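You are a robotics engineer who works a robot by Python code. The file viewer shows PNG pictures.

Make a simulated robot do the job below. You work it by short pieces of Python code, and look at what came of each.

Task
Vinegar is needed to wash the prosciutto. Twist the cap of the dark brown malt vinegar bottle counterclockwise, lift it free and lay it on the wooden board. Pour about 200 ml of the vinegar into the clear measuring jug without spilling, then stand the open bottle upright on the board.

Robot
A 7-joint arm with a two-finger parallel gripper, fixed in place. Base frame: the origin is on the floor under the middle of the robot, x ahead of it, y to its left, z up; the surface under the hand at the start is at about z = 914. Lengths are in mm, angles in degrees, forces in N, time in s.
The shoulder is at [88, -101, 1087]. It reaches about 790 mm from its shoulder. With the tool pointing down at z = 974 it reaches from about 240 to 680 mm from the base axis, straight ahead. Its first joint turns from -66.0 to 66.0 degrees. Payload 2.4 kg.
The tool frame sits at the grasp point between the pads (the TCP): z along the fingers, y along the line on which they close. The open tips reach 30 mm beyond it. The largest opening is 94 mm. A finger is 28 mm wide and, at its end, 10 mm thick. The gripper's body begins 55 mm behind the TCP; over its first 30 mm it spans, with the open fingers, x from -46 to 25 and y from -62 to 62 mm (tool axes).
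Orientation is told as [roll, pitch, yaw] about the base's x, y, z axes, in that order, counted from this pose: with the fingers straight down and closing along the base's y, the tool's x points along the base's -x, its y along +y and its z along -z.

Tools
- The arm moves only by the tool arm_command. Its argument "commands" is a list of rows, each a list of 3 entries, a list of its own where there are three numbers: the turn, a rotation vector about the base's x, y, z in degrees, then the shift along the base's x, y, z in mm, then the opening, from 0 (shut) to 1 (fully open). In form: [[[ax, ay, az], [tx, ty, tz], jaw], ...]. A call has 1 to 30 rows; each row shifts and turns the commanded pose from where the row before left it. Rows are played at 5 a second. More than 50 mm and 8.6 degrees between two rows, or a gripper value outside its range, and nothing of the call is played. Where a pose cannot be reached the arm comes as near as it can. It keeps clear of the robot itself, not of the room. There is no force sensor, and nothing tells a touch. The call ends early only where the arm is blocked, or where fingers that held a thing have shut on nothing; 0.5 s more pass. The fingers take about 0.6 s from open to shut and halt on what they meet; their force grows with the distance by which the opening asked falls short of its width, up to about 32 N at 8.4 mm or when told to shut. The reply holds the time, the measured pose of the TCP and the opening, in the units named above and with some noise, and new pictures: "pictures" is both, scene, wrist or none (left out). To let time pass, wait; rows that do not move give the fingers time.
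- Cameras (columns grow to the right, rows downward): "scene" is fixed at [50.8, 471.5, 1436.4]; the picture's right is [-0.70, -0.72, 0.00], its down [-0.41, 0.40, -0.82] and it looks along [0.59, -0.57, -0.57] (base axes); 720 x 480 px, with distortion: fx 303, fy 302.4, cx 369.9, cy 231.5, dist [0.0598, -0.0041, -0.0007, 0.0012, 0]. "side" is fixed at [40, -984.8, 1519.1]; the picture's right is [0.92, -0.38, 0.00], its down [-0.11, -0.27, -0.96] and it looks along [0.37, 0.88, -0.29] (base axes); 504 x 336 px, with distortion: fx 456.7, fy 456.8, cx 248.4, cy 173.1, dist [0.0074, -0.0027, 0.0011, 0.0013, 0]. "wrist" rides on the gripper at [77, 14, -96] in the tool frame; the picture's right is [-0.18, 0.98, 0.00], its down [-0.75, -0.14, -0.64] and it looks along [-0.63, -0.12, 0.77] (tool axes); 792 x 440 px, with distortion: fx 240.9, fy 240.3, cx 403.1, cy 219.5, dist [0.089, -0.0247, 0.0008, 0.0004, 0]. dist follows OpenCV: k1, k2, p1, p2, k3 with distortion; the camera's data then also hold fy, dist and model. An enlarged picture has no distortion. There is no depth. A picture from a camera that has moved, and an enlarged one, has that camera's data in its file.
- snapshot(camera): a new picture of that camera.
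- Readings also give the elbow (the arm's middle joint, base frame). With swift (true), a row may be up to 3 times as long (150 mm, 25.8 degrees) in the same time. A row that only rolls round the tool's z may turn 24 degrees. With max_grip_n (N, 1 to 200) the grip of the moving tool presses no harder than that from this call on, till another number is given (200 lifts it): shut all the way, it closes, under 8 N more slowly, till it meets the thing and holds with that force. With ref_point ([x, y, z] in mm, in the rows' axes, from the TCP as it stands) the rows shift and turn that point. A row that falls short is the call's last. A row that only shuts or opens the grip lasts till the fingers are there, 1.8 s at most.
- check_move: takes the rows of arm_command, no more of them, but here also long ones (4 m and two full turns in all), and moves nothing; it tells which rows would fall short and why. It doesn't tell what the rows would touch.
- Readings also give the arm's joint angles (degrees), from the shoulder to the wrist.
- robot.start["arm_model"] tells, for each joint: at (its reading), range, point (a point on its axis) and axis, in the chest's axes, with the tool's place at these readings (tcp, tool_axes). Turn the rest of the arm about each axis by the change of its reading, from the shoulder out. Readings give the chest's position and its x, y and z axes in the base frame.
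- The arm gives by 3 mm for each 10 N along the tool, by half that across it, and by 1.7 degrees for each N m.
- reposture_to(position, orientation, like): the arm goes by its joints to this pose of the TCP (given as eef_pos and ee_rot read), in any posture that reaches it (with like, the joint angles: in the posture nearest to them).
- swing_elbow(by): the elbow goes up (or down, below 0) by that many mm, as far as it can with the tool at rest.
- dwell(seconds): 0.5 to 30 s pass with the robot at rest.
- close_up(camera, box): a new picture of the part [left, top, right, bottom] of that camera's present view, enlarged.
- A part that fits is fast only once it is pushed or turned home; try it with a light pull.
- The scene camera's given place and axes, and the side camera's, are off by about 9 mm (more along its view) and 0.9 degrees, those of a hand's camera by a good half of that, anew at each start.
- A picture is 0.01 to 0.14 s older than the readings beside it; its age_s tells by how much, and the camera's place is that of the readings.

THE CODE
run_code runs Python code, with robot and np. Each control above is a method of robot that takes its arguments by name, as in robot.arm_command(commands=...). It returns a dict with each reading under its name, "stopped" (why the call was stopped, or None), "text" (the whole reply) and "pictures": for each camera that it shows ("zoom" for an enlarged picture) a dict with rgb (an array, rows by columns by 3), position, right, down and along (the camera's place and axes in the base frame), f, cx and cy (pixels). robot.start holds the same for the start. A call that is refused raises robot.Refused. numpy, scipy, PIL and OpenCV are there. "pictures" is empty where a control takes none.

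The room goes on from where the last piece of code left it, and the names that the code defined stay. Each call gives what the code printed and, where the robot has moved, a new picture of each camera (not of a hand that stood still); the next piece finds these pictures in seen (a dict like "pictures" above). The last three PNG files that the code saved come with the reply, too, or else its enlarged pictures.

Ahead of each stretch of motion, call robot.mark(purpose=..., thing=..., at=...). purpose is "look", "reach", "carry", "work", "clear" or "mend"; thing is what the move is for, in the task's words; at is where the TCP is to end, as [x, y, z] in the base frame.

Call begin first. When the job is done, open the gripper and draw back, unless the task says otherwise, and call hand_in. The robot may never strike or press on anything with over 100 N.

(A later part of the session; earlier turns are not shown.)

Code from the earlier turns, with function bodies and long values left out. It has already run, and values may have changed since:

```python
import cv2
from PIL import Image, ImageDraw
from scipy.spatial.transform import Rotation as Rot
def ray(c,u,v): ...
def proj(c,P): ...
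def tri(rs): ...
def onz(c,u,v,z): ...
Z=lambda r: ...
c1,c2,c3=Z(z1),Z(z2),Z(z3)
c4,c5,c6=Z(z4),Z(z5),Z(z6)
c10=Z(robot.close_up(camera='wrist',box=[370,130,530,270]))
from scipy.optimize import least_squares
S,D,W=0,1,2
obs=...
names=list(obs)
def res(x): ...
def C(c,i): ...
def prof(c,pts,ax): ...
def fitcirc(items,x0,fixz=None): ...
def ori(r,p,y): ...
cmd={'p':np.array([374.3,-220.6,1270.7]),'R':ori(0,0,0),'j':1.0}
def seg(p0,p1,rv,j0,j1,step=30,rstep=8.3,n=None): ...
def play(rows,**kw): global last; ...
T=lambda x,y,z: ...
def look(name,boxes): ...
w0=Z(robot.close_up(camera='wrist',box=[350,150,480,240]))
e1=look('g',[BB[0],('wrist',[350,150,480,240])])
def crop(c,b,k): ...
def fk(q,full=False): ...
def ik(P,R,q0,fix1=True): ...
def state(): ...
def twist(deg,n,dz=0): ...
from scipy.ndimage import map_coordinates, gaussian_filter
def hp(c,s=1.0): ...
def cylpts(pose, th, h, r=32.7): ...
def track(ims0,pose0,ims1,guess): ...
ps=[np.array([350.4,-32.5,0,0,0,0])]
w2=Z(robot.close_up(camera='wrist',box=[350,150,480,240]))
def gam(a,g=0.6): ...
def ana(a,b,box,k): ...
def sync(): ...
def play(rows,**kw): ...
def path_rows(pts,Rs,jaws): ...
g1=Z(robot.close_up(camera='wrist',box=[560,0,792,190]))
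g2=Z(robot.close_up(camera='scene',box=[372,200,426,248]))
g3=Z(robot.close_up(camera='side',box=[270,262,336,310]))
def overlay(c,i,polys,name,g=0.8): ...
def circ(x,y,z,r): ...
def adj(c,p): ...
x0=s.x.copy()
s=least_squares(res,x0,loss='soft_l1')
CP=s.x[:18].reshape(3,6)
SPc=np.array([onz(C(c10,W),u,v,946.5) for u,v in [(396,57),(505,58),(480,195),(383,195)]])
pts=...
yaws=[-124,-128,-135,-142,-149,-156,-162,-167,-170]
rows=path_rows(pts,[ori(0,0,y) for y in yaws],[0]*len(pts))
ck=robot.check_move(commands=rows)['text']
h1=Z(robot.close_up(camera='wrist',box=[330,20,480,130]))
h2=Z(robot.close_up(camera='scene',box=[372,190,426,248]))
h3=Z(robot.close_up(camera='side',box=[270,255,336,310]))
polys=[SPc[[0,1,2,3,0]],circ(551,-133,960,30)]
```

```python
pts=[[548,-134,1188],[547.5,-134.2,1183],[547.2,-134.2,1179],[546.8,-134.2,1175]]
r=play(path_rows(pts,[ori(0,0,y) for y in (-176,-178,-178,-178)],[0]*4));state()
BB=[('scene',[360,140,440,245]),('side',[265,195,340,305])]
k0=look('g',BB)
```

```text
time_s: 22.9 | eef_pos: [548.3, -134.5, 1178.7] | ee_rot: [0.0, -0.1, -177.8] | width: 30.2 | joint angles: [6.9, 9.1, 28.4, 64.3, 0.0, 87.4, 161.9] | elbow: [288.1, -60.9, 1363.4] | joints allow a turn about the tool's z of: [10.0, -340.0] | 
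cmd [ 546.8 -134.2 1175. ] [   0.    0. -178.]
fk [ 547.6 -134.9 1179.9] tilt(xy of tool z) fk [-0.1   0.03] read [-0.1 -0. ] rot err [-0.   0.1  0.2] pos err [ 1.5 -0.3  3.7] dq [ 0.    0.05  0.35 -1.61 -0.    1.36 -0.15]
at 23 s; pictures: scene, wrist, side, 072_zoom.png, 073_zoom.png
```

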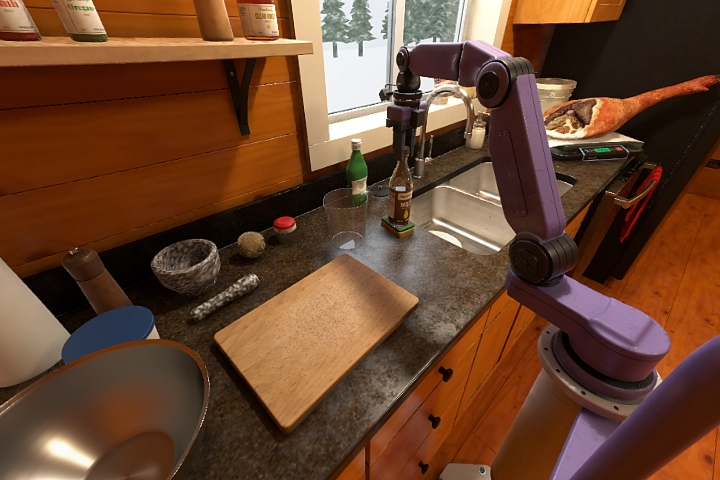

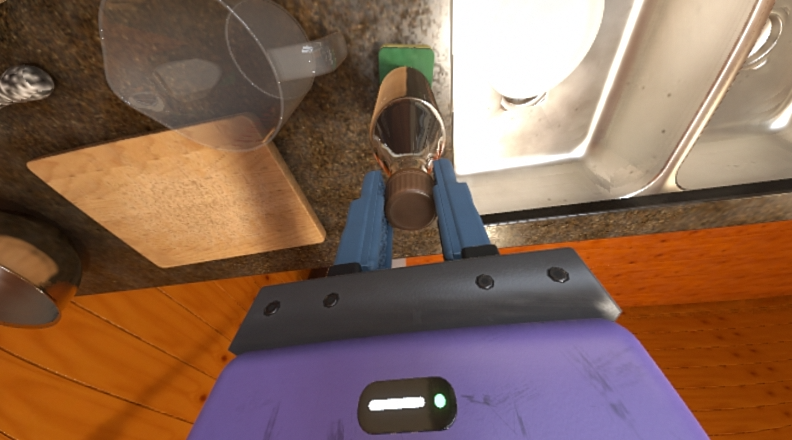

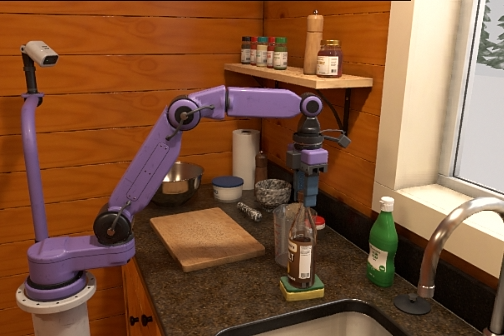

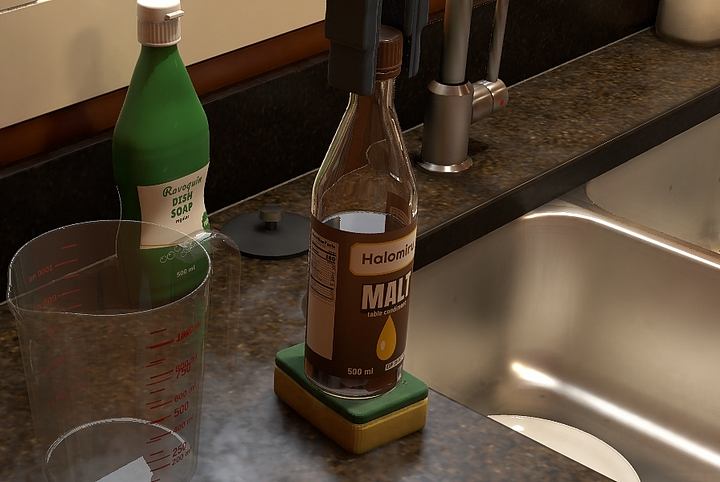

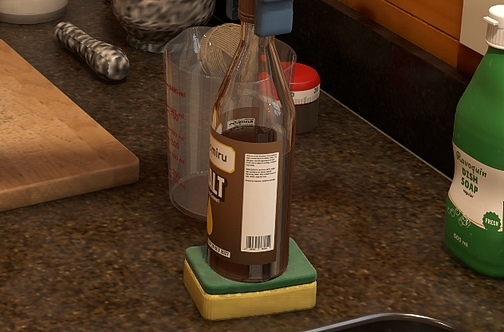

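```python
robot.mark(purpose='work',thing='cap of the malt vinegar bottle',at=[548,-134.5,1179.5])
r=play([[[0,0.15,0],[-0.7,0,-6],0.0]]+twist(5,3,dz=-1.6)+twist(9,3));state()
k1=look('g',BB)
pk=[np.array([549,-134,0,0,-10,28.])];g=pk[-1].copy();g[4]+=7;pk.append(track(k0,pk[-1],k1,g));print(pk)
```

```text
time_s: 24.7 | eef_pos: [547.8, -133.8, 1175.6] | ee_rot: [0.1, 0.2, -164.2] | width: 30.2 | joint angles: [8.0, 7.5, 27.8, 66.2, 0.0, 85.8, 148.8] | elbow: [287.0, -60.9, 1362.5] | joints allow a turn about the tool's z of: [20.0, -330.0] | 
cmd [ 546.1 -134.2 1167.4] [-0.00e+00 -1.00e-01 -1.64e+02]
fk [ 547.  -133.4 1175.5] tilt(xy of tool z) fk [ 0.19 -0.06] read [ 0.22 -0.04] rot err [-0.01 -0.37 -0.2 ] pos err [1.7 0.4 8.2] dq [ 0.   -0.1  -0.09 -1.58  0.07  1.33  0.39]
[array([ 549., -134.,    0.,    0.,  -10.,   28.]), array([ 5.4920e+02, -1.3396e+02, -4.1000e-01, -1.0000e-01,  3.7400e+00,
        2.3400e+01])]
at 25 s; pictures: scene, wrist, side, 076_zoom.png, 077_zoom.png
```

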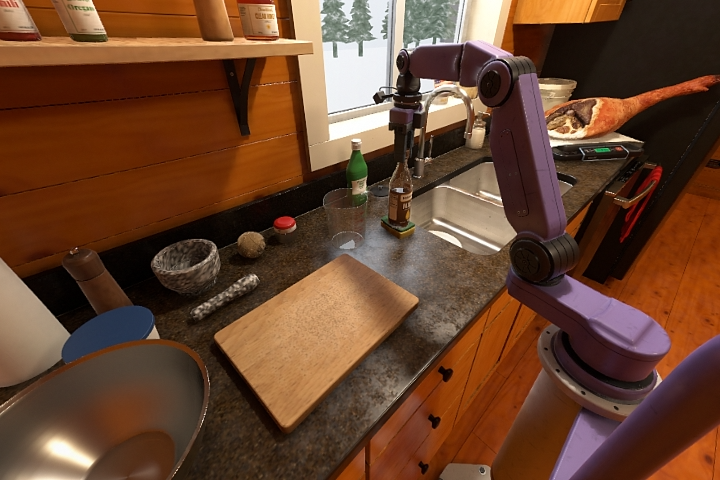

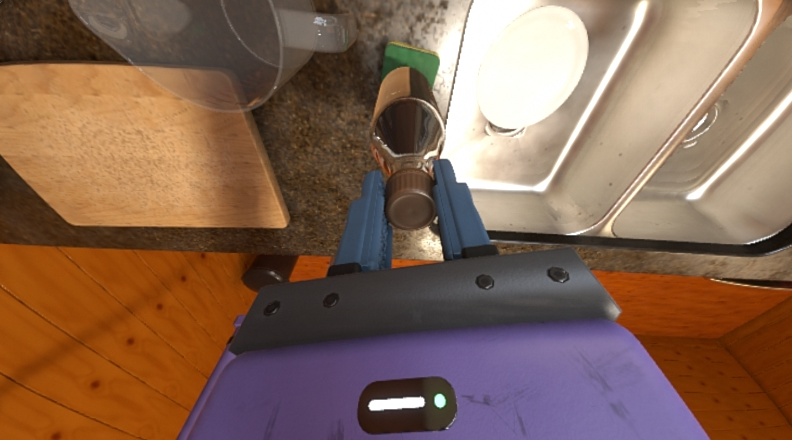

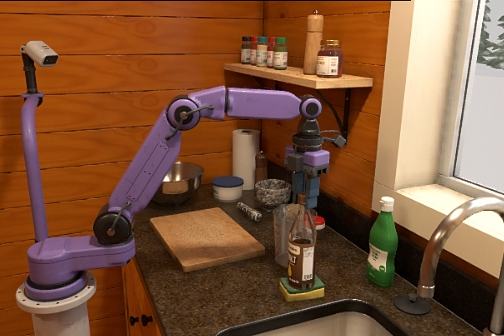

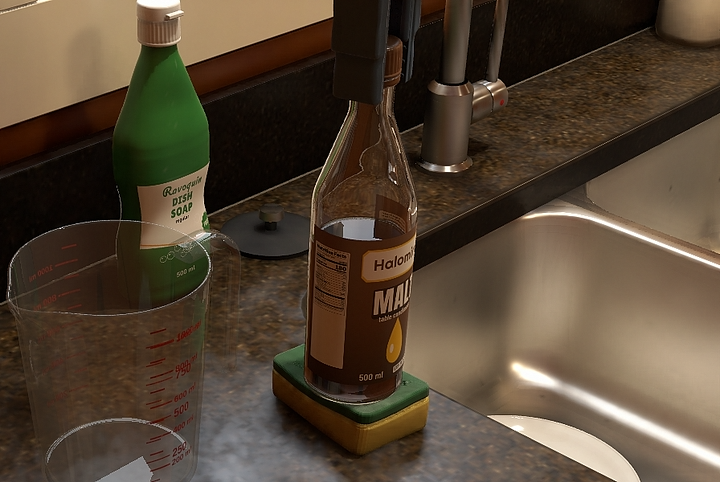

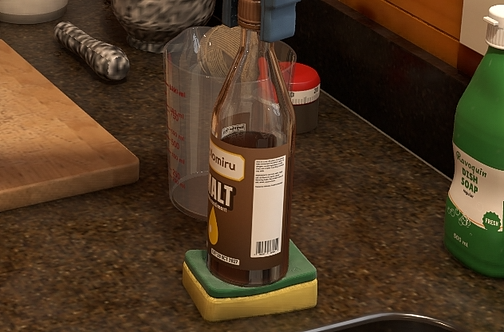

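```python
r=play([[[0,0.2,0],[-0.2,0,-4.5],0.0]]*2);state()
if not r['stopped']:
    defl=fk(last['joint angles'])[0][2]-cmd['p'][2]
    more=float(np.clip((13-defl)*1.5,0,4));print(defl,more)
    r=play(([[[0,0,0],[0,0,-more],0.0]] if more>0.7 else [])+twist(20,1));state()
k2=look('g',BB)
g=pk[-1].copy();g[4]+=12;g[5]-=5;pk.append(track(k1,pk[-1],k2,g));print(pk[-1])
```

```text
time_s: 25.5 | eef_pos: [546.7, -133.5, 1169.6] | ee_rot: [0.2, 0.1, -164.0] | width: 30.2 | joint angles: [7.9, 7.6, 27.8, 67.2, -0.1, 84.8, 148.5] | elbow: [287.0, -60.9, 1362.5] | joints allow a turn about the tool's z of: [20.0, -330.0] | 
cmd [ 545.7 -134.2 1158.4] [-1.00e-01 -5.00e-01 -1.64e+02]
fk [ 547.  -133.6 1170.8] tilt(xy of tool z) fk [ 0.16 -0.15] read [ 0.15 -0.16] rot err [-0.13 -0.7   0.  ] pos err [ 1.   0.7 11.2] dq [ 0.   -0.09 -0.35 -2.07  0.08  1.71  0.07]
12.360149560407763 0.959775659388356
time_s: 26.3 | eef_pos: [546.4, -134.7, 1170.8] | ee_rot: [0.1, 0.1, -144.6] | width: 30.2 | joint angles: [12.8, 1.4, 27.7, 67.6, 0.0, 84.7, 130.3] | elbow: [282.7, -71.7, 1370.1] | joints allow a turn about the tool's z of: [40.0, -310.0] | 
cmd [ 545.7 -134.2 1157.4] [  -0.3   -0.5 -144. ]
fk [ 546.5 -134.8 1169.6] tilt(xy of tool z) fk [-0. -0.] read [ 0.14 -0.02] rot err [ 0.01 -0.69 -0.6 ] pos err [ 0.7 -0.5 13.4] dq [ 0.    0.13 -0.25 -2.18  0.17  1.92  0.35]
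[ 5.4882e+02 -1.3460e+02 -4.1000e-01 -1.0000e-02  2.4140e+01  1.8220e+01]
at 26 s; pictures: scene, wrist, side, 081_zoom.png, 082_zoom.png
```

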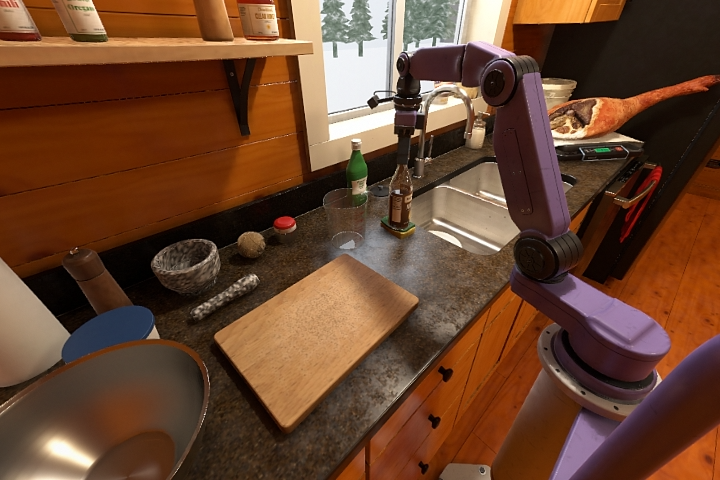

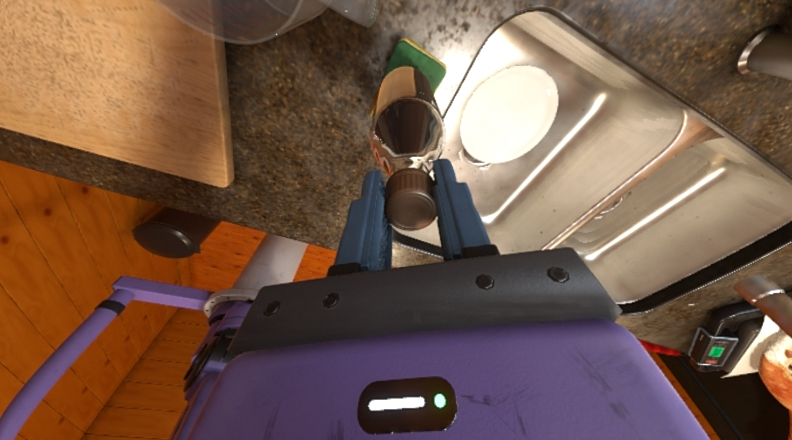

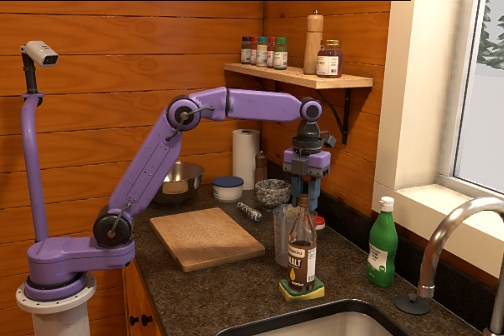

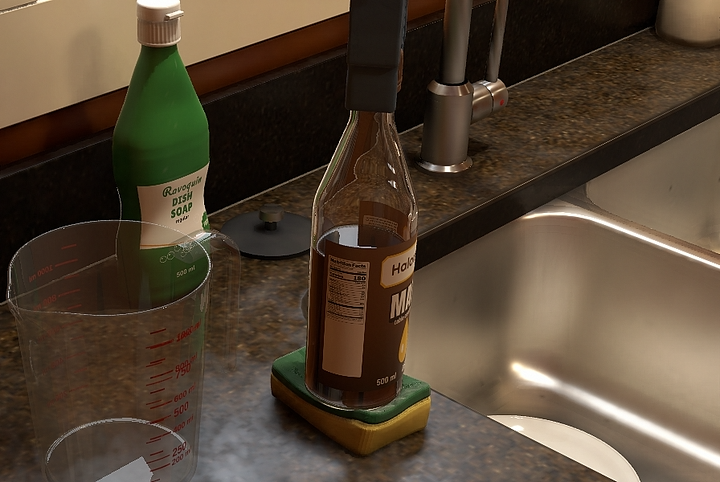

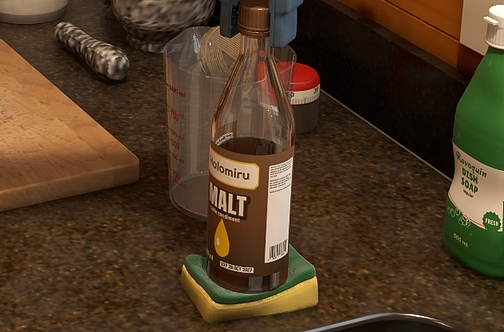

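```python
print('abs spin',track([c1,c2],ps[0],k2,pk[-1]),'hand',last['ee_rot'][2]+168.2)
pts=[[547.5,-134.2,1178],[546,-133,1196],[520,-114,1198],[487,-89,1196],[455,-65,1189],[431,-48,1175],[421,-41,1161],[420,-40,1153],[419.4,-40,1147],[418.6,-40,1141]]
yaws=[-144.6,-144.6,-148,-152,-156,-159,-161,-161,-161,-161]
lean=[0]*8+[0.3,0.6]
rows=path_rows(pts,[Rot.from_rotvec([0,np.radians(l),0])*ori(0,0,y) for y,l in zip(yaws,lean)],[0]*len(pts))
ck=robot.check_move(commands=rows)['text'];print(ck)
if 'every row' in ck:
    robot.mark(purpose='carry',thing='malt vinegar bottle, back onto the counter',at=[420,-40,1152])
    r=play(rows);state()
BB=[('scene',[375,165,465,285]),('side',[195,190,285,300])]
m0=look('g',BB)
```

```text
abs spin [ 5.4776e+02 -1.3636e+02  1.4000e-01 -1.6400e+00  2.0000e+01  1.8340e+01] hand 23.599999999999994
every row is in reach
time_s: 28.6 | eef_pos: [421.0, -40.1, 1151.5] | ee_rot: [0.0, -0.2, -160.8] | width: 30.2 | joint angles: [2.6, 4.1, 0.1, 108.7, -0.1, 71.2, 154.0] | elbow: [160.1, -8.2, 1411.2] | joints allow a turn about the tool's z of: [20.0, -340.0] | 
cmd [ 418.6  -40.  1141. ] [  -0.2   -0.6 -161. ]
fk [ 421.8  -40.1 1152.2] tilt(xy of tool z) fk [-0.01 -0.1 ] read [-0.19 -0.07] rot err [-0.06 -0.41  0.2 ] pos err [ 2.4 -0.1 10.5] dq [ 0.   -0.07 -0.33 -2.09 -0.03  1.82 -0.26]
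at 29 s; pictures: scene, wrist, side, 086_zoom.png, 087_zoom.png
```

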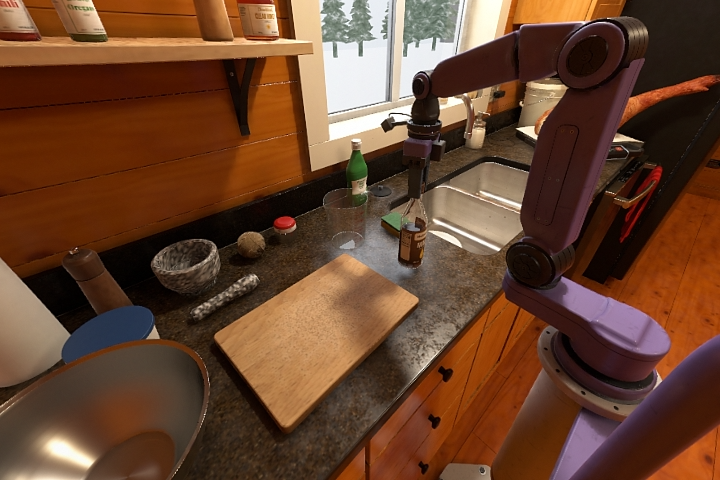

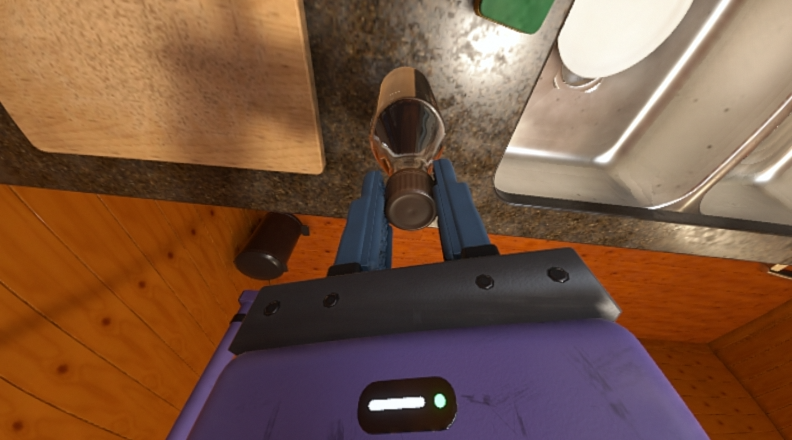

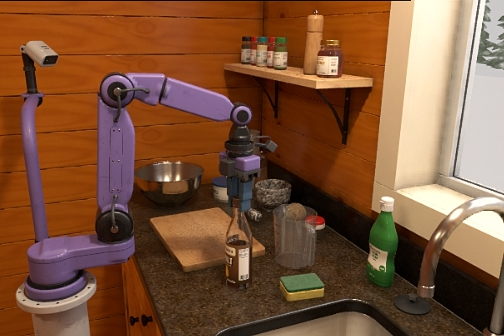

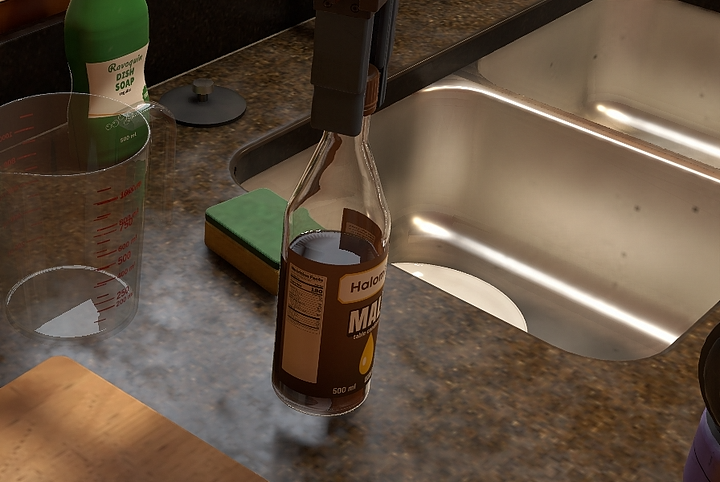

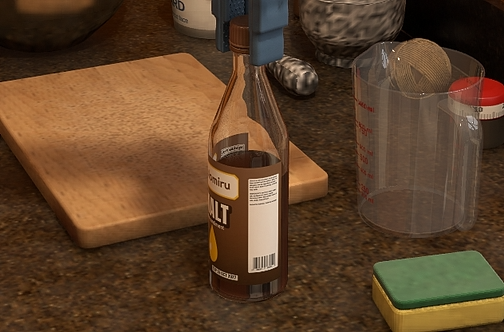

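```python
robot.mark(purpose='work',thing='cap of the malt vinegar bottle',at=[421,-40,1152])
def press_twist(seq,base,zc,y0,az=0):
    pts=[];Rs=[];u=np.array([np.cos(np.radians(az)),np.sin(np.radians(az)),0]);v=np.array([-u[1],u[0],0])
    for dy,d in seq:
        pts.append(np.array([base[0],base[1],zc-d])-u*0.16*max(d,0));Rs.append(Rot.from_rotvec(v*np.radians(0.054*max(d,0)))*ori(0,0,y0+dy))
    return path_rows(pts,Rs,[0]*len(pts))
rows=press_twist([(4,15),(9,19),(14,20.5),(19,20.5),(24,20.5),(29,16),(34,11),(38,11)],(420.4,-40),1152,-161)
r=play(rows);state()
m1=look('g',BB)
pm=[np.array([422,-40,0,0,4,0.])]
for ds in (5,20,35):
    g=pm[0].copy();g[4]+=ds;print(track(m0,pm[0],m1,g))
```

```text
STOPPED stopped in row 4: the arm was blocked; the commanded pose is now the measured one
time_s: 29.7 | eef_pos: [420.3, -39.4, 1150.8] | ee_rot: [0.1, 0.0, -152.9] | width: 30.2 | joint angles: [3.3, 2.9, 0.0, 108.8, -0.1, 71.2, 146.6] | elbow: [160.4, -12.3, 1414.4] | joints allow a turn about the tool's z of: [30.0, -330.0] | 
cmd [ 418.6  -40.  1141. ] [  -0.5   -0.3 -123. ]
fk [ 421.5  -39.2 1152.2] tilt(xy of tool z) fk [-0.01 -0.1 ] read [ 0.05 -0.09] rot err [0. 0. 0.] pos err [0. 0. 0.] dq [ 0.   -0.07  0.2  -0.53 -0.01  0.39 -0.05]
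[ 4.2246e+02 -3.8510e+01 -5.7000e-01 -5.0000e-01  7.6500e+00  6.0000e-02]
[ 4.2246e+02 -3.8510e+01 -5.7000e-01 -5.0000e-01  7.6500e+00  6.0000e-02]
[416.98 -51.71  -2.45  -6.     8.24   9.47]
at 30 s; pictures: scene, wrist, side, 090_zoom.png, 091_zoom.png
```

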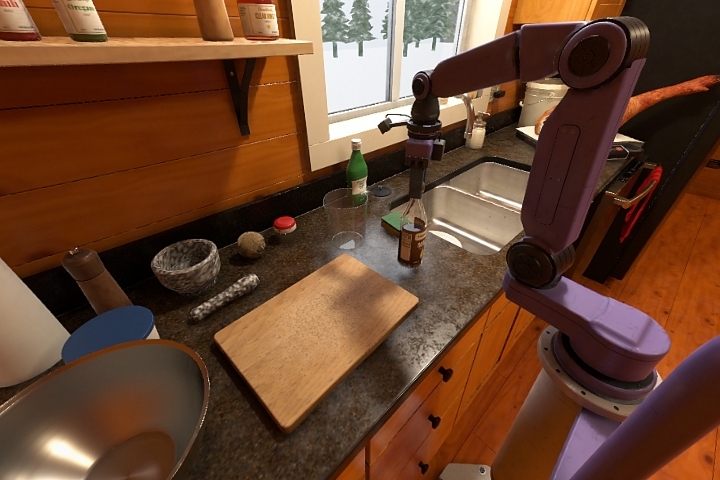

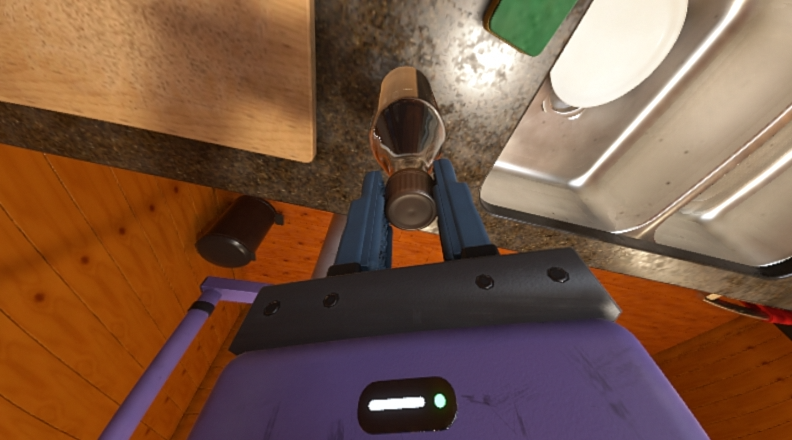

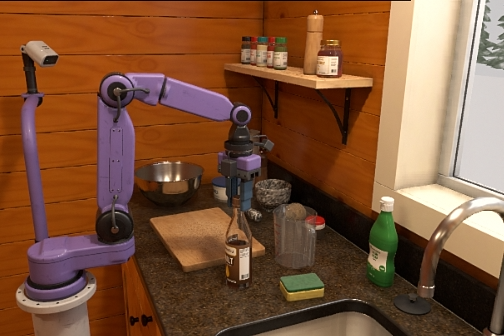

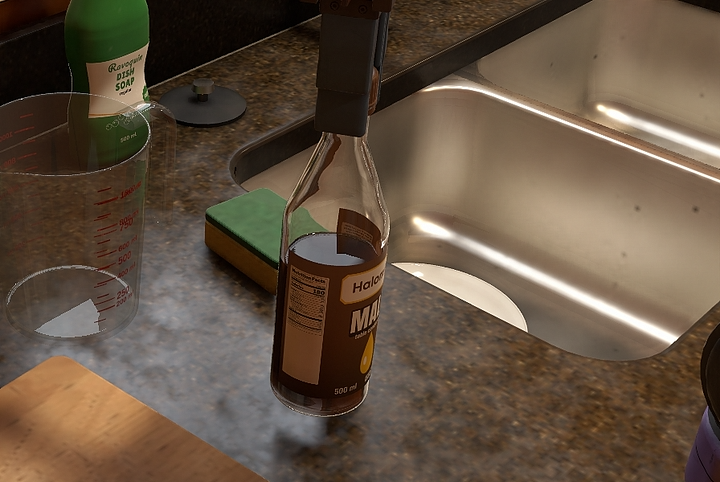

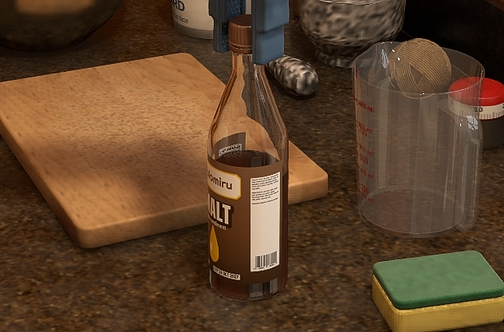

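```python
w3=Z(robot.close_up(camera='wrist',box=[350,150,480,240]))
def ribs(c):
    g=np.log(c['rgb'].astype(float).mean(2)+5);p=g[125:180,270:480].mean(0);return gaussian_filter(p,1)-gaussian_filter(p,8)
im=Image.new('RGB',(1050,500),'white');d=ImageDraw.Draw(im)
for i,c in enumerate((w0,e1[1],w2,w3)):
    p=ribs(c);d.line([(5*k,60+120*i-900*v) for k,v in enumerate(p)],fill='black')
for x in range(0,1050,50):d.line([(x,0),(x,500)],fill=(220,220,255))
im.save('b.png')
def enh(c):
    g=np.log(c['rgb'].astype(float).mean(2)+5);h=gaussian_filter(g,(2,0.8))-gaussian_filter(g,10);return cv2.resize(np.clip(128+900*h[70:240,240:510],0,255).astype(np.uint8),None,fx=3,fy=1.5)
Image.fromarray(np.vstack([enh(c) for c in (w0,w2,w3)])).save('a.png')
```

```text
at 30 s; pictures: b.png, a.png
```

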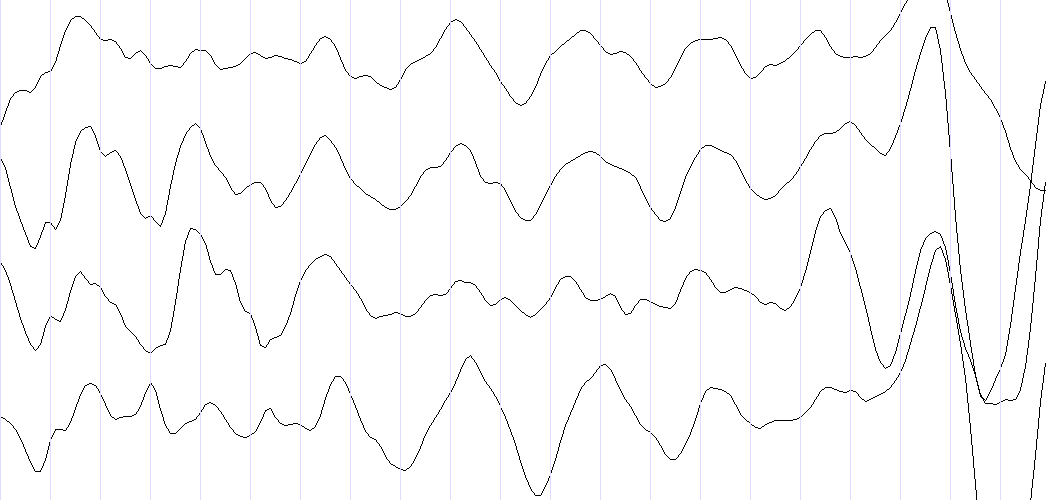

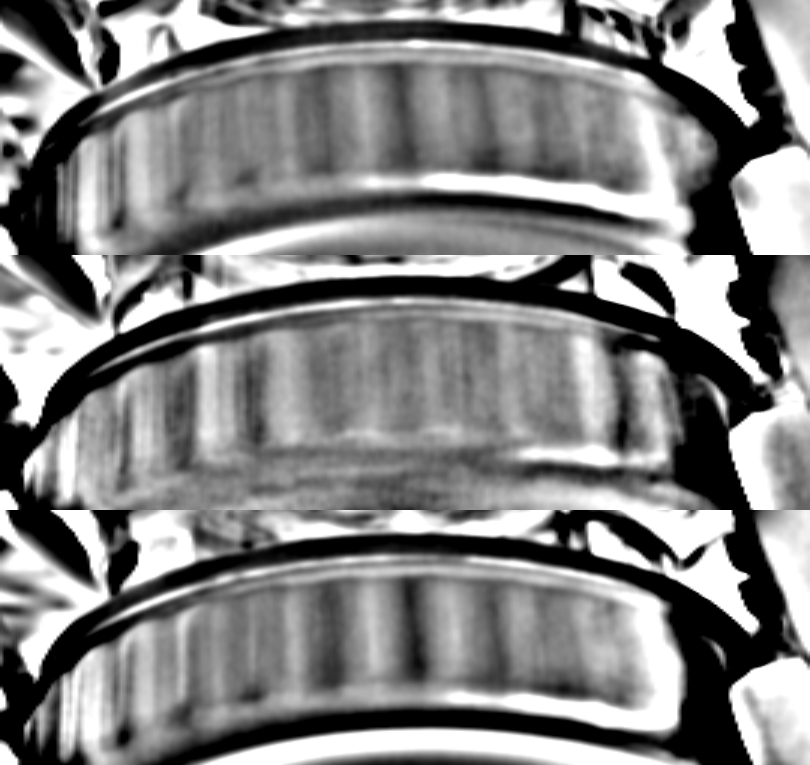

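```python
cmd['p']=np.array([421.2,-39.2,1151.6]);cmd['R']=ori(0,0,-152.9)
rows=press_twist([(0,7),(0,12),(3,12.8),(8,12.8),(14,12.8),(20,12.8)],(421.2,-39.2),1152,-152.9)
r=play(rows);state()
m2=look('g',BB)
pm.append(np.array([422.46,-38.5,-.5,-.5,7.65,0]))
for ds in (2,10,20):
    g=pm[-1].copy();g[4]+=ds;print(track(m1,pm[-1],m2,g))
```

```text
time_s: 31.4 | eef_pos: [419.9, -39.3, 1150.7] | ee_rot: [0.0, -0.2, -133.1] | width: 30.2 | joint angles: [5.6, -0.4, 0.1, 108.7, -0.1, 71.4, 128.1] | elbow: [159.6, -19.0, 1412.3] | joints allow a turn about the tool's z of: [50.0, -310.0] | 
cmd [ 419.2  -39.2 1139.2] [  -0.5   -0.5 -132.9]
fk [ 421.4  -39.5 1152.2] tilt(xy of tool z) fk [-0.21 -0.08] read [-0.14 -0.15] rot err [-0.15 -0.55 -0.2 ] pos err [ 0.7 -0.1 11.5] dq [ 0.    0.   -0.54 -2.25 -0.04  2.3   0.37]
[ 4.2161e+02 -3.8540e+01 -6.0000e-02 -4.0000e-01  2.2770e+01 -7.0000e-02]
[ 4.2161e+02 -3.8540e+01 -6.0000e-02 -4.0000e-01  2.2770e+01 -7.0000e-02]
[ 4.2161e+02 -3.8540e+01 -6.0000e-02 -4.0000e-01  2.2770e+01 -7.0000e-02]
at 31 s; pictures: scene, wrist, side, 095_zoom.png, 096_zoom.png
```

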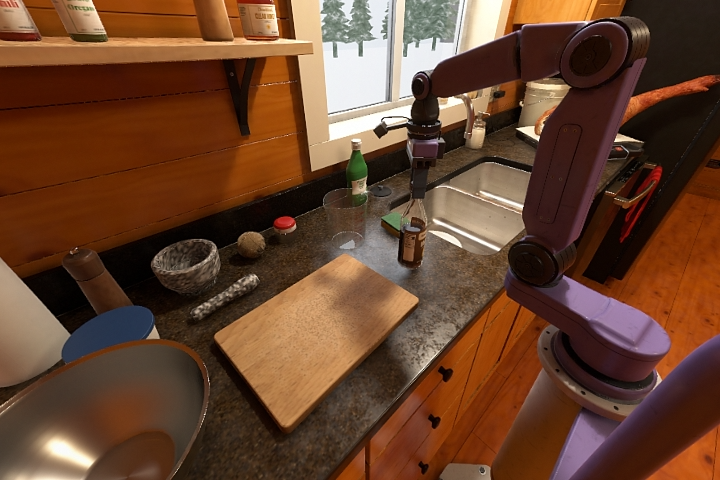

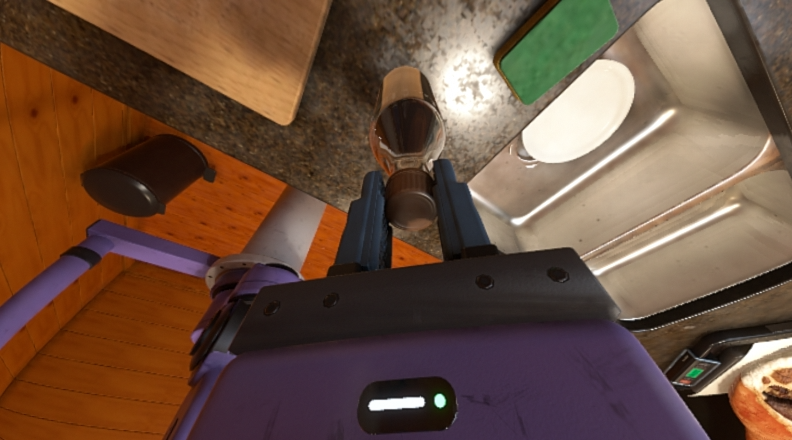

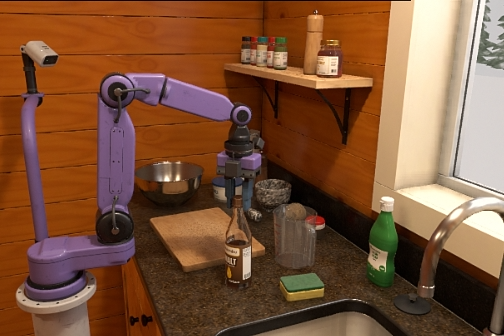

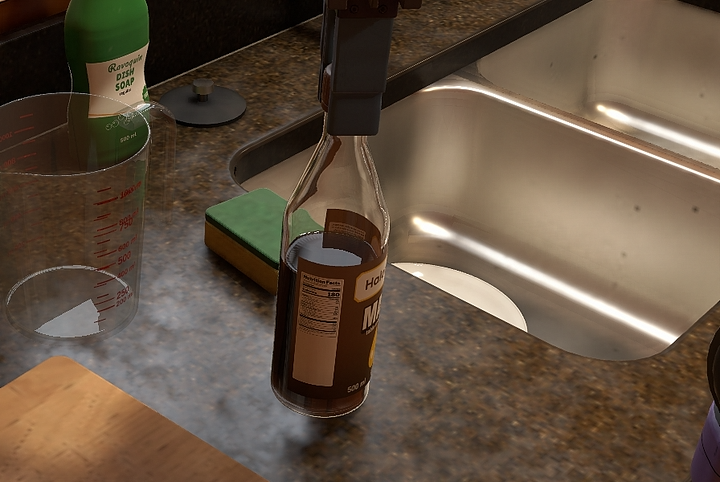

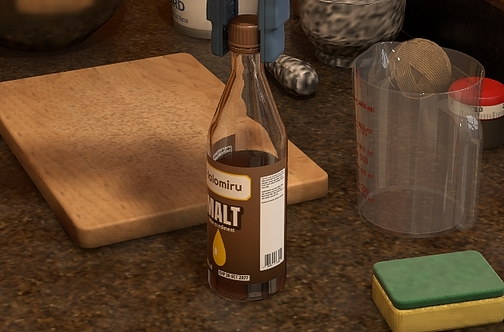

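```python
pm.append(np.array([421.6,-38.5,0,-.4,22.8,0]))
rows=press_twist([(6,13.3),(12,13.3),(18,13.3),(24,13.3),(30,13.3)],(421.2,-39.2),1152,-132.9)
r=play(rows);state()
m3=look('g',BB)
for ds in (2,15,28):
    g=pm[-1].copy();g[4]+=ds;print(track(m2,pm[-1],m3,g))
```

```text
time_s: 32.8 | eef_pos: [420.1, -39.6, 1152.3] | ee_rot: [0.0, -0.1, -102.8] | width: 30.2 | joint angles: [9.3, -5.8, 0.1, 108.7, -0.1, 71.3, 99.3] | elbow: [159.6, -23.4, 1411.1] | joints allow a turn about the tool's z of: [80.0, -280.0] | 
cmd [ 419.1  -39.2 1138.7] [  -0.7   -0.2 -102.9]
fk [ 421.3  -39.6 1152.2] tilt(xy of tool z) fk [-0.11 -0.09] read [-0.02 -0.1 ] rot err [-0.1 -0.7  0.1] pos err [ 1.  -0.4 13.6] dq [ 0.    0.02 -0.66 -2.23 -0.06  2.27 -0.14]
[ 4.2153e+02 -3.8440e+01  1.0000e-02 -9.7000e-01  2.3070e+01  3.0000e-02]
[ 4.2153e+02 -3.8440e+01  1.0000e-02 -9.7000e-01  2.3070e+01  3.0000e-02]
[415.81 -52.98  -2.36  -7.28  23.15  10.43]
at 33 s; pictures: scene, wrist, side, 099_zoom.png, 100_zoom.png
```

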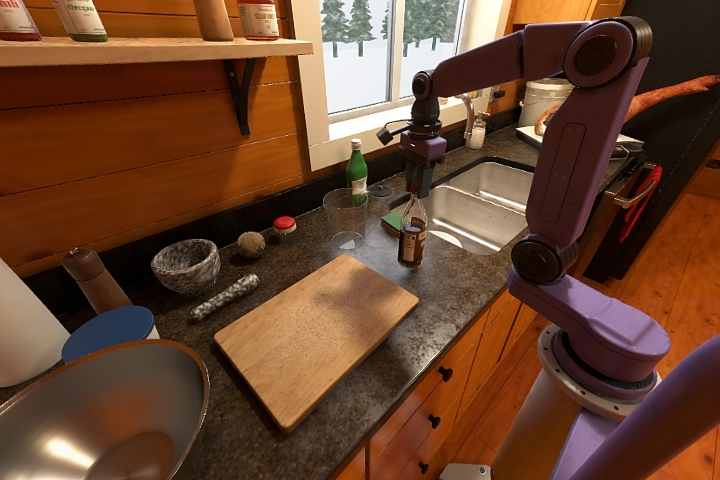

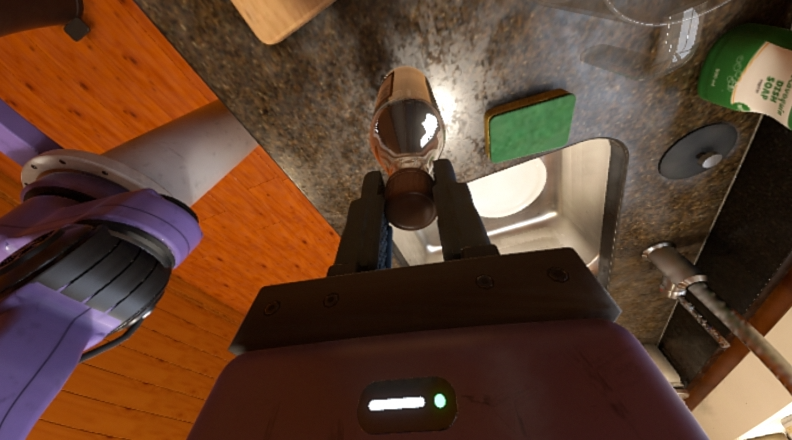

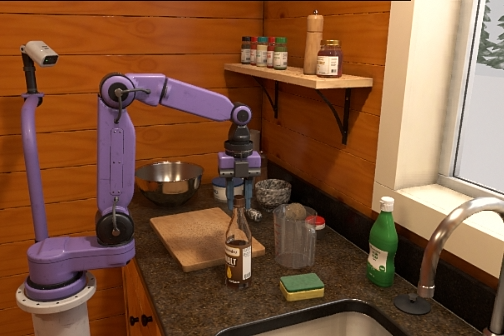

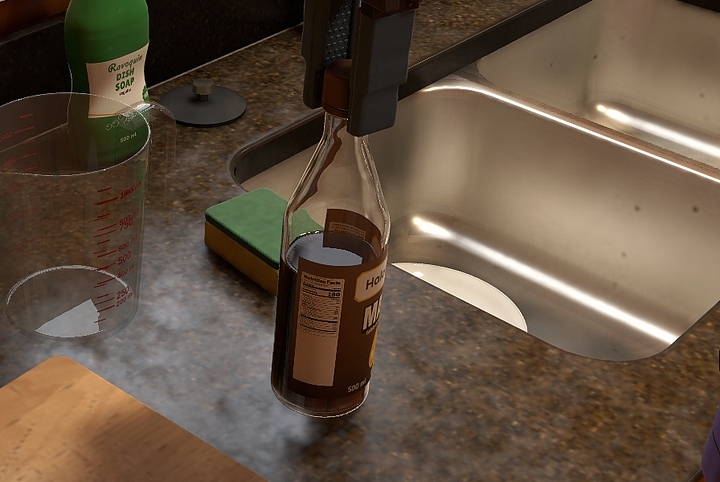

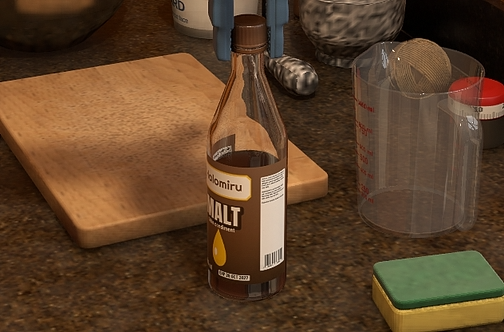

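```python
rows=press_twist([(8,8),(16,2)],(421.2,-39.2),1152,-102.9)
rows=path_rows([[420,-39.3,1144],[420.6,-39.3,1150]],[Rot.from_rotvec([0,np.radians(.35),0])*ori(0,0,-95),ori(0,0,-87)],[0,0])+[[[0,0,21.25],[0,0,0.15],0.0]]*12
ck=robot.check_move(commands=rows)['text'];print(ck)
if 'every row' in ck:
    r=play(rows);state()
m4=look('g',BB+[('side',[220,190,260,220])])
g=pm[-1].copy();print(track(m3,pm[-1],m4,g))
```

```text
every row is in reach
time_s: 36.0 | eef_pos: [421.2, -40.4, 1154.3] | ee_rot: [-0.2, 0.3, 168.4] | width: 30.2 | joint angles: [40.5, -48.8, 6.0, 101.2, 0.1, 72.5, -160.2] | elbow: [156.6, -77.1, 1408.8] | joints allow a turn about the tool's z of: [350.0, -10.0] | 
cmd [ 420.6  -39.3 1151.8] [  0.   0. 168.]
fk [ 420.9  -40.  1155.2] tilt(xy of tool z) fk [0.28 0.13] read [0.33 0.14] rot err [ 0.13 -0.33  0.4 ] pos err [ 0.6 -1.1  2.5] dq [ 0.    0.19 -0.29 -0.39  0.1   0.38 -0.69]
[ 4.215e+02 -3.880e+01 -2.000e-01 -2.100e-01  2.373e+01  3.000e-02]
at 36 s; pictures: scene, wrist, side, 104_zoom.png, 105_zoom.png, 106_zoom.png
```

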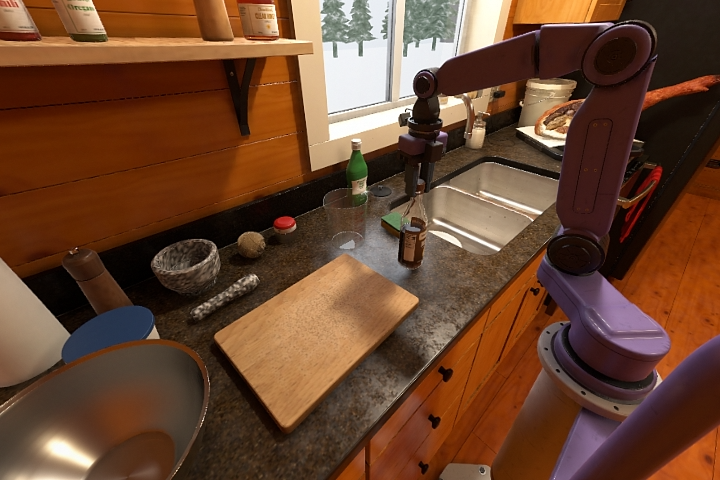

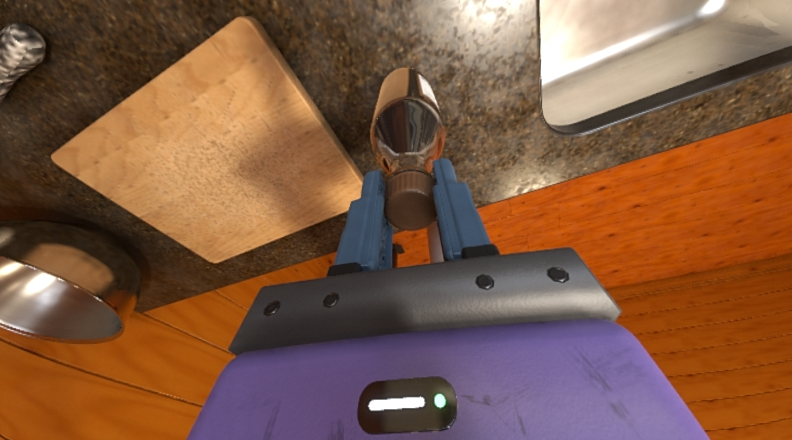

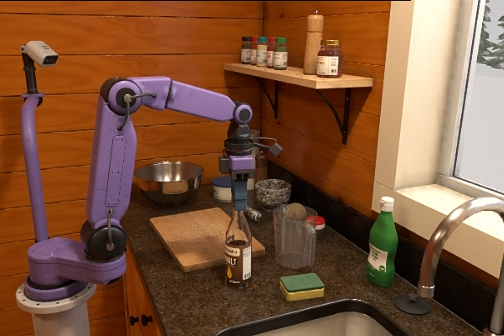

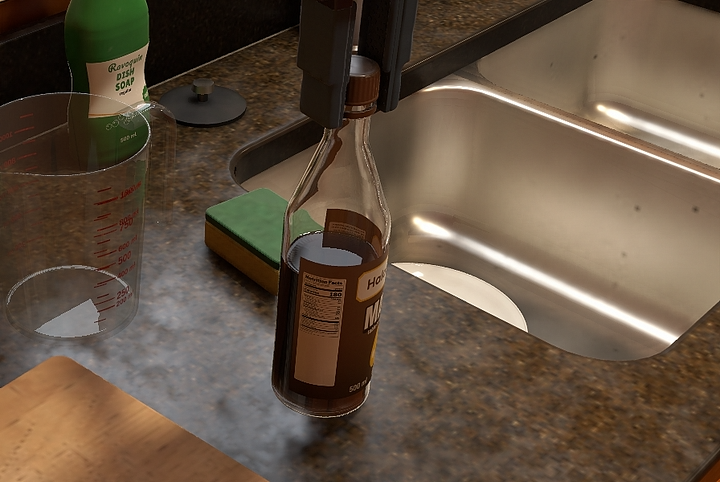

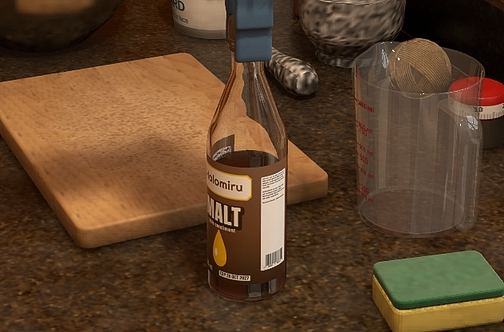

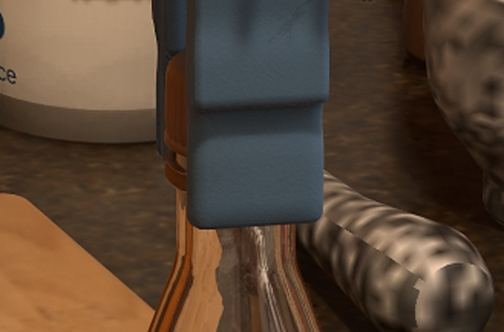

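```python
r=play([[[0,0,0],[0.3,0,4.5],0.0],[[0,0,0],[0,0,4.0],0.0]]);state()
m5=look('g',BB+[('scene',[398,170,443,205])])
print(track(m4,pm[-1],m5,pm[-1].copy()))
```

```text
time_s: 37.0 | eef_pos: [420.8, -40.0, 1158.8] | ee_rot: [0.0, 0.1, 168.1] | width: 30.2 | joint angles: [40.2, -48.5, 5.8, 100.5, 0.0, 73.5, -159.9] | elbow: [158.7, -78.2, 1409.8] | joints allow a turn about the tool's z of: [350.0, -10.0] | 
cmd [ 420.9  -39.3 1160.3] [  0.   0. 168.]
fk [ 420.9  -39.9 1159.6] tilt(xy of tool z) fk [0.2  0.03] read [ 0.1  -0.02] rot err [-0.02 -0.1   0.1 ] pos err [-0.1 -0.7 -1.5] dq [ 0.    0.1  -0.12  0.3  -0.   -0.38 -0.3 ]
[ 4.2154e+02 -3.8410e+01  2.9000e-01 -1.2000e-01  2.2960e+01 -9.0000e-02]
at 37 s; pictures: scene, wrist, side, 109_zoom.png, 110_zoom.png, 111_zoom.png
```

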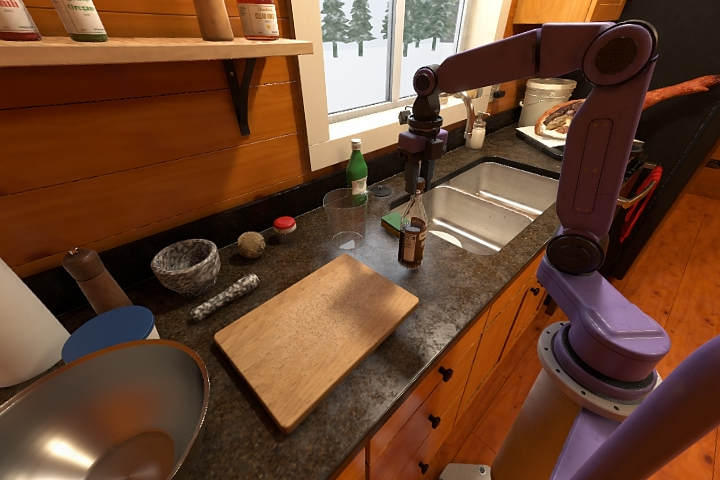

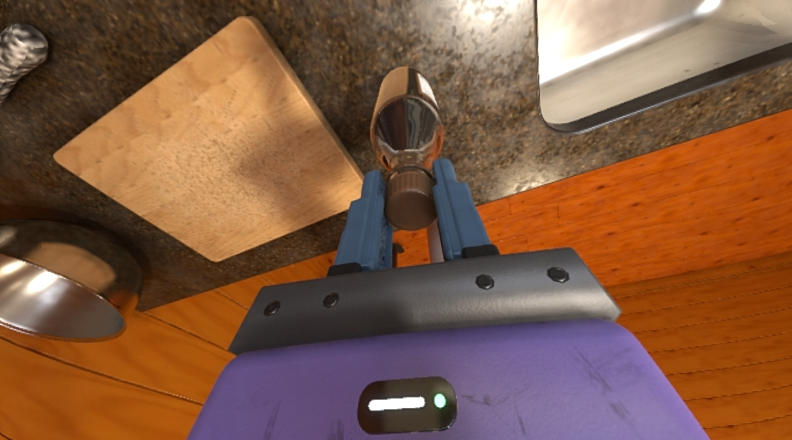

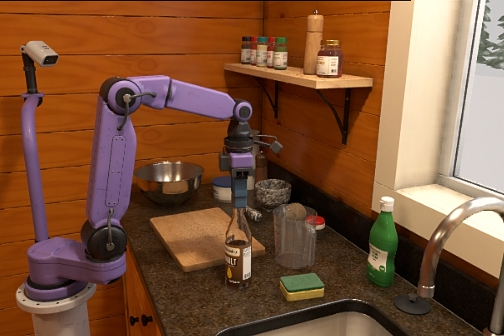

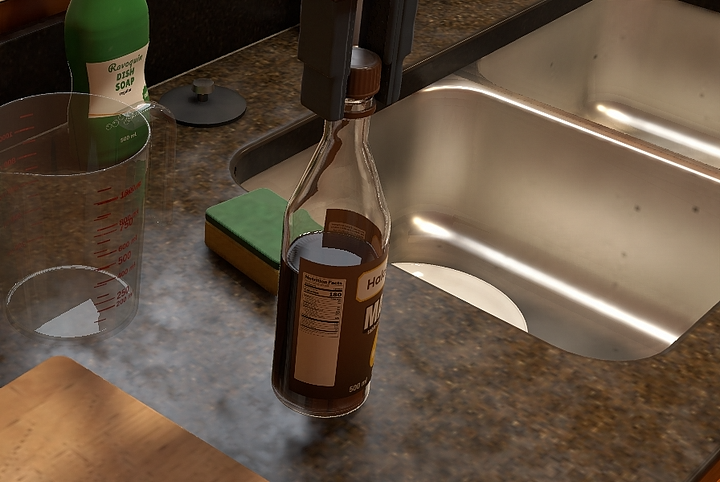

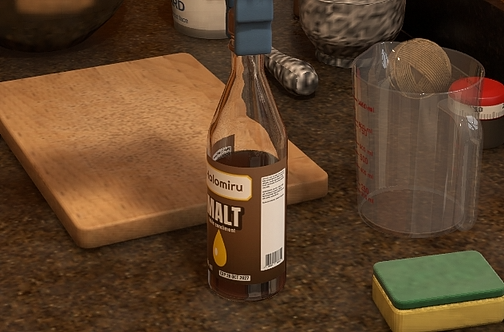

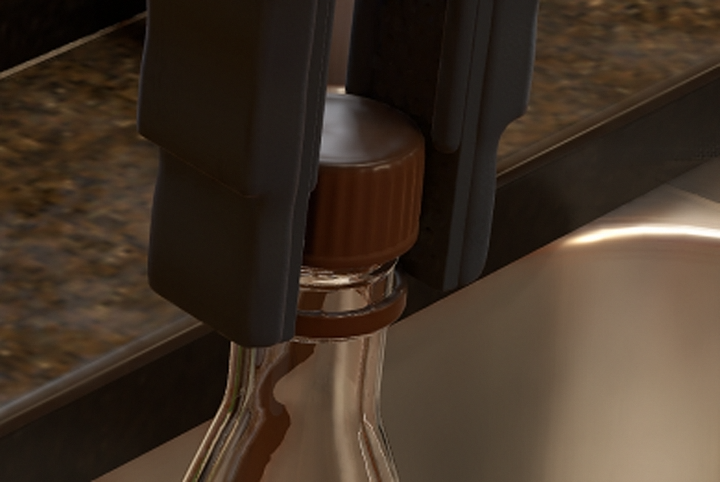

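```python
pts=[[421,-39.3,1176],[421,-37,1192],[417,-8,1198],[410,32,1188],[403,66,1158],[397,94,1120],[392,117,1078],[388,136,1035],[385.5,147,998],[385,150,976],[385,150,967.5]]
yaws=[168,168,163,156,149,142,135,128,122,120,120]
rows=path_rows(pts,[ori(0,0,y) for y in yaws],[0]*len(pts))
def side(psi,pitch):
    u=np.array([np.cos(np.radians(psi)),np.sin(np.radians(psi)),0]);zt=u*np.cos(np.radians(pitch))-np.array([0,0,1])*np.sin(np.radians(pitch))
    xt=u*np.sin(np.radians(pitch))+np.array([0,0,1])*np.cos(np.radians(pitch))
    return Rot.from_matrix(np.stack([xt,np.cross(zt,xt),zt],1))
PSI=-60;Rg=side(PSI,10);G=np.array([421.3,-39.3,1004]);zt=Rg.apply([0,0,1])
pd=np.array([np.cos(np.radians(PSI+90)),np.sin(np.radians(PSI+90)),0]);pax=np.cross([0,0,1],pd)
Rp=lambda th:Rot.from_rotvec(pax*np.radians(th))*Rg
test=path_rows(pts+[[385,150,1005],G-75*zt,G,G+[0,0,40],[463,-66,1050],[463,-66,1090],[463,-60,1050],[475,145,1026],np.array([475,145,1026])-80*zt],[ori(0,0,y) for y in yaws]+[ori(0,0,120),Rg,Rg,Rg,Rp(70),Rp(95),Rg,Rg,Rg],[0]*20)
ck=robot.check_move(commands=test)['text'];print(ck)
if 'every row' in ck:
    robot.mark(purpose='carry',thing='cap, to the wooden board',at=[385,150,967.5])
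    r=play(rows);state()
    n0=look('g',[('scene',[335,265,395,315]),('side',[175,215,230,260]),('side',[218,190,258,225])])
```

```text
every row is in reach
time_s: 39.6 | eef_pos: [385.3, 149.6, 966.0] | ee_rot: [-0.1, -0.1, 120.2] | width: 30.2 | joint angles: [20.3, -57.4, 25.8, 119.7, 0.2, 34.4, -83.1] | elbow: [245.3, 44.2, 1368.1] | joints allow a turn about the tool's z of: [270.0, -90.0] | 
cmd [385.  150.  967.5] [  0.   0. 120.]
fk [384.7 149.9 966.7] tilt(xy of tool z) fk [0.01 0.15] read [0.04 0.14] rot err [ 0.14 -0.04  0.2 ] pos err [ 0.3 -0.4 -1.5] dq [ 0.    0.05  0.05  0.18  0.2  -0.33 -0.25]
at 40 s; pictures: scene, wrist, side, 115_zoom.png, 116_zoom.png, 117_zoom.png
```

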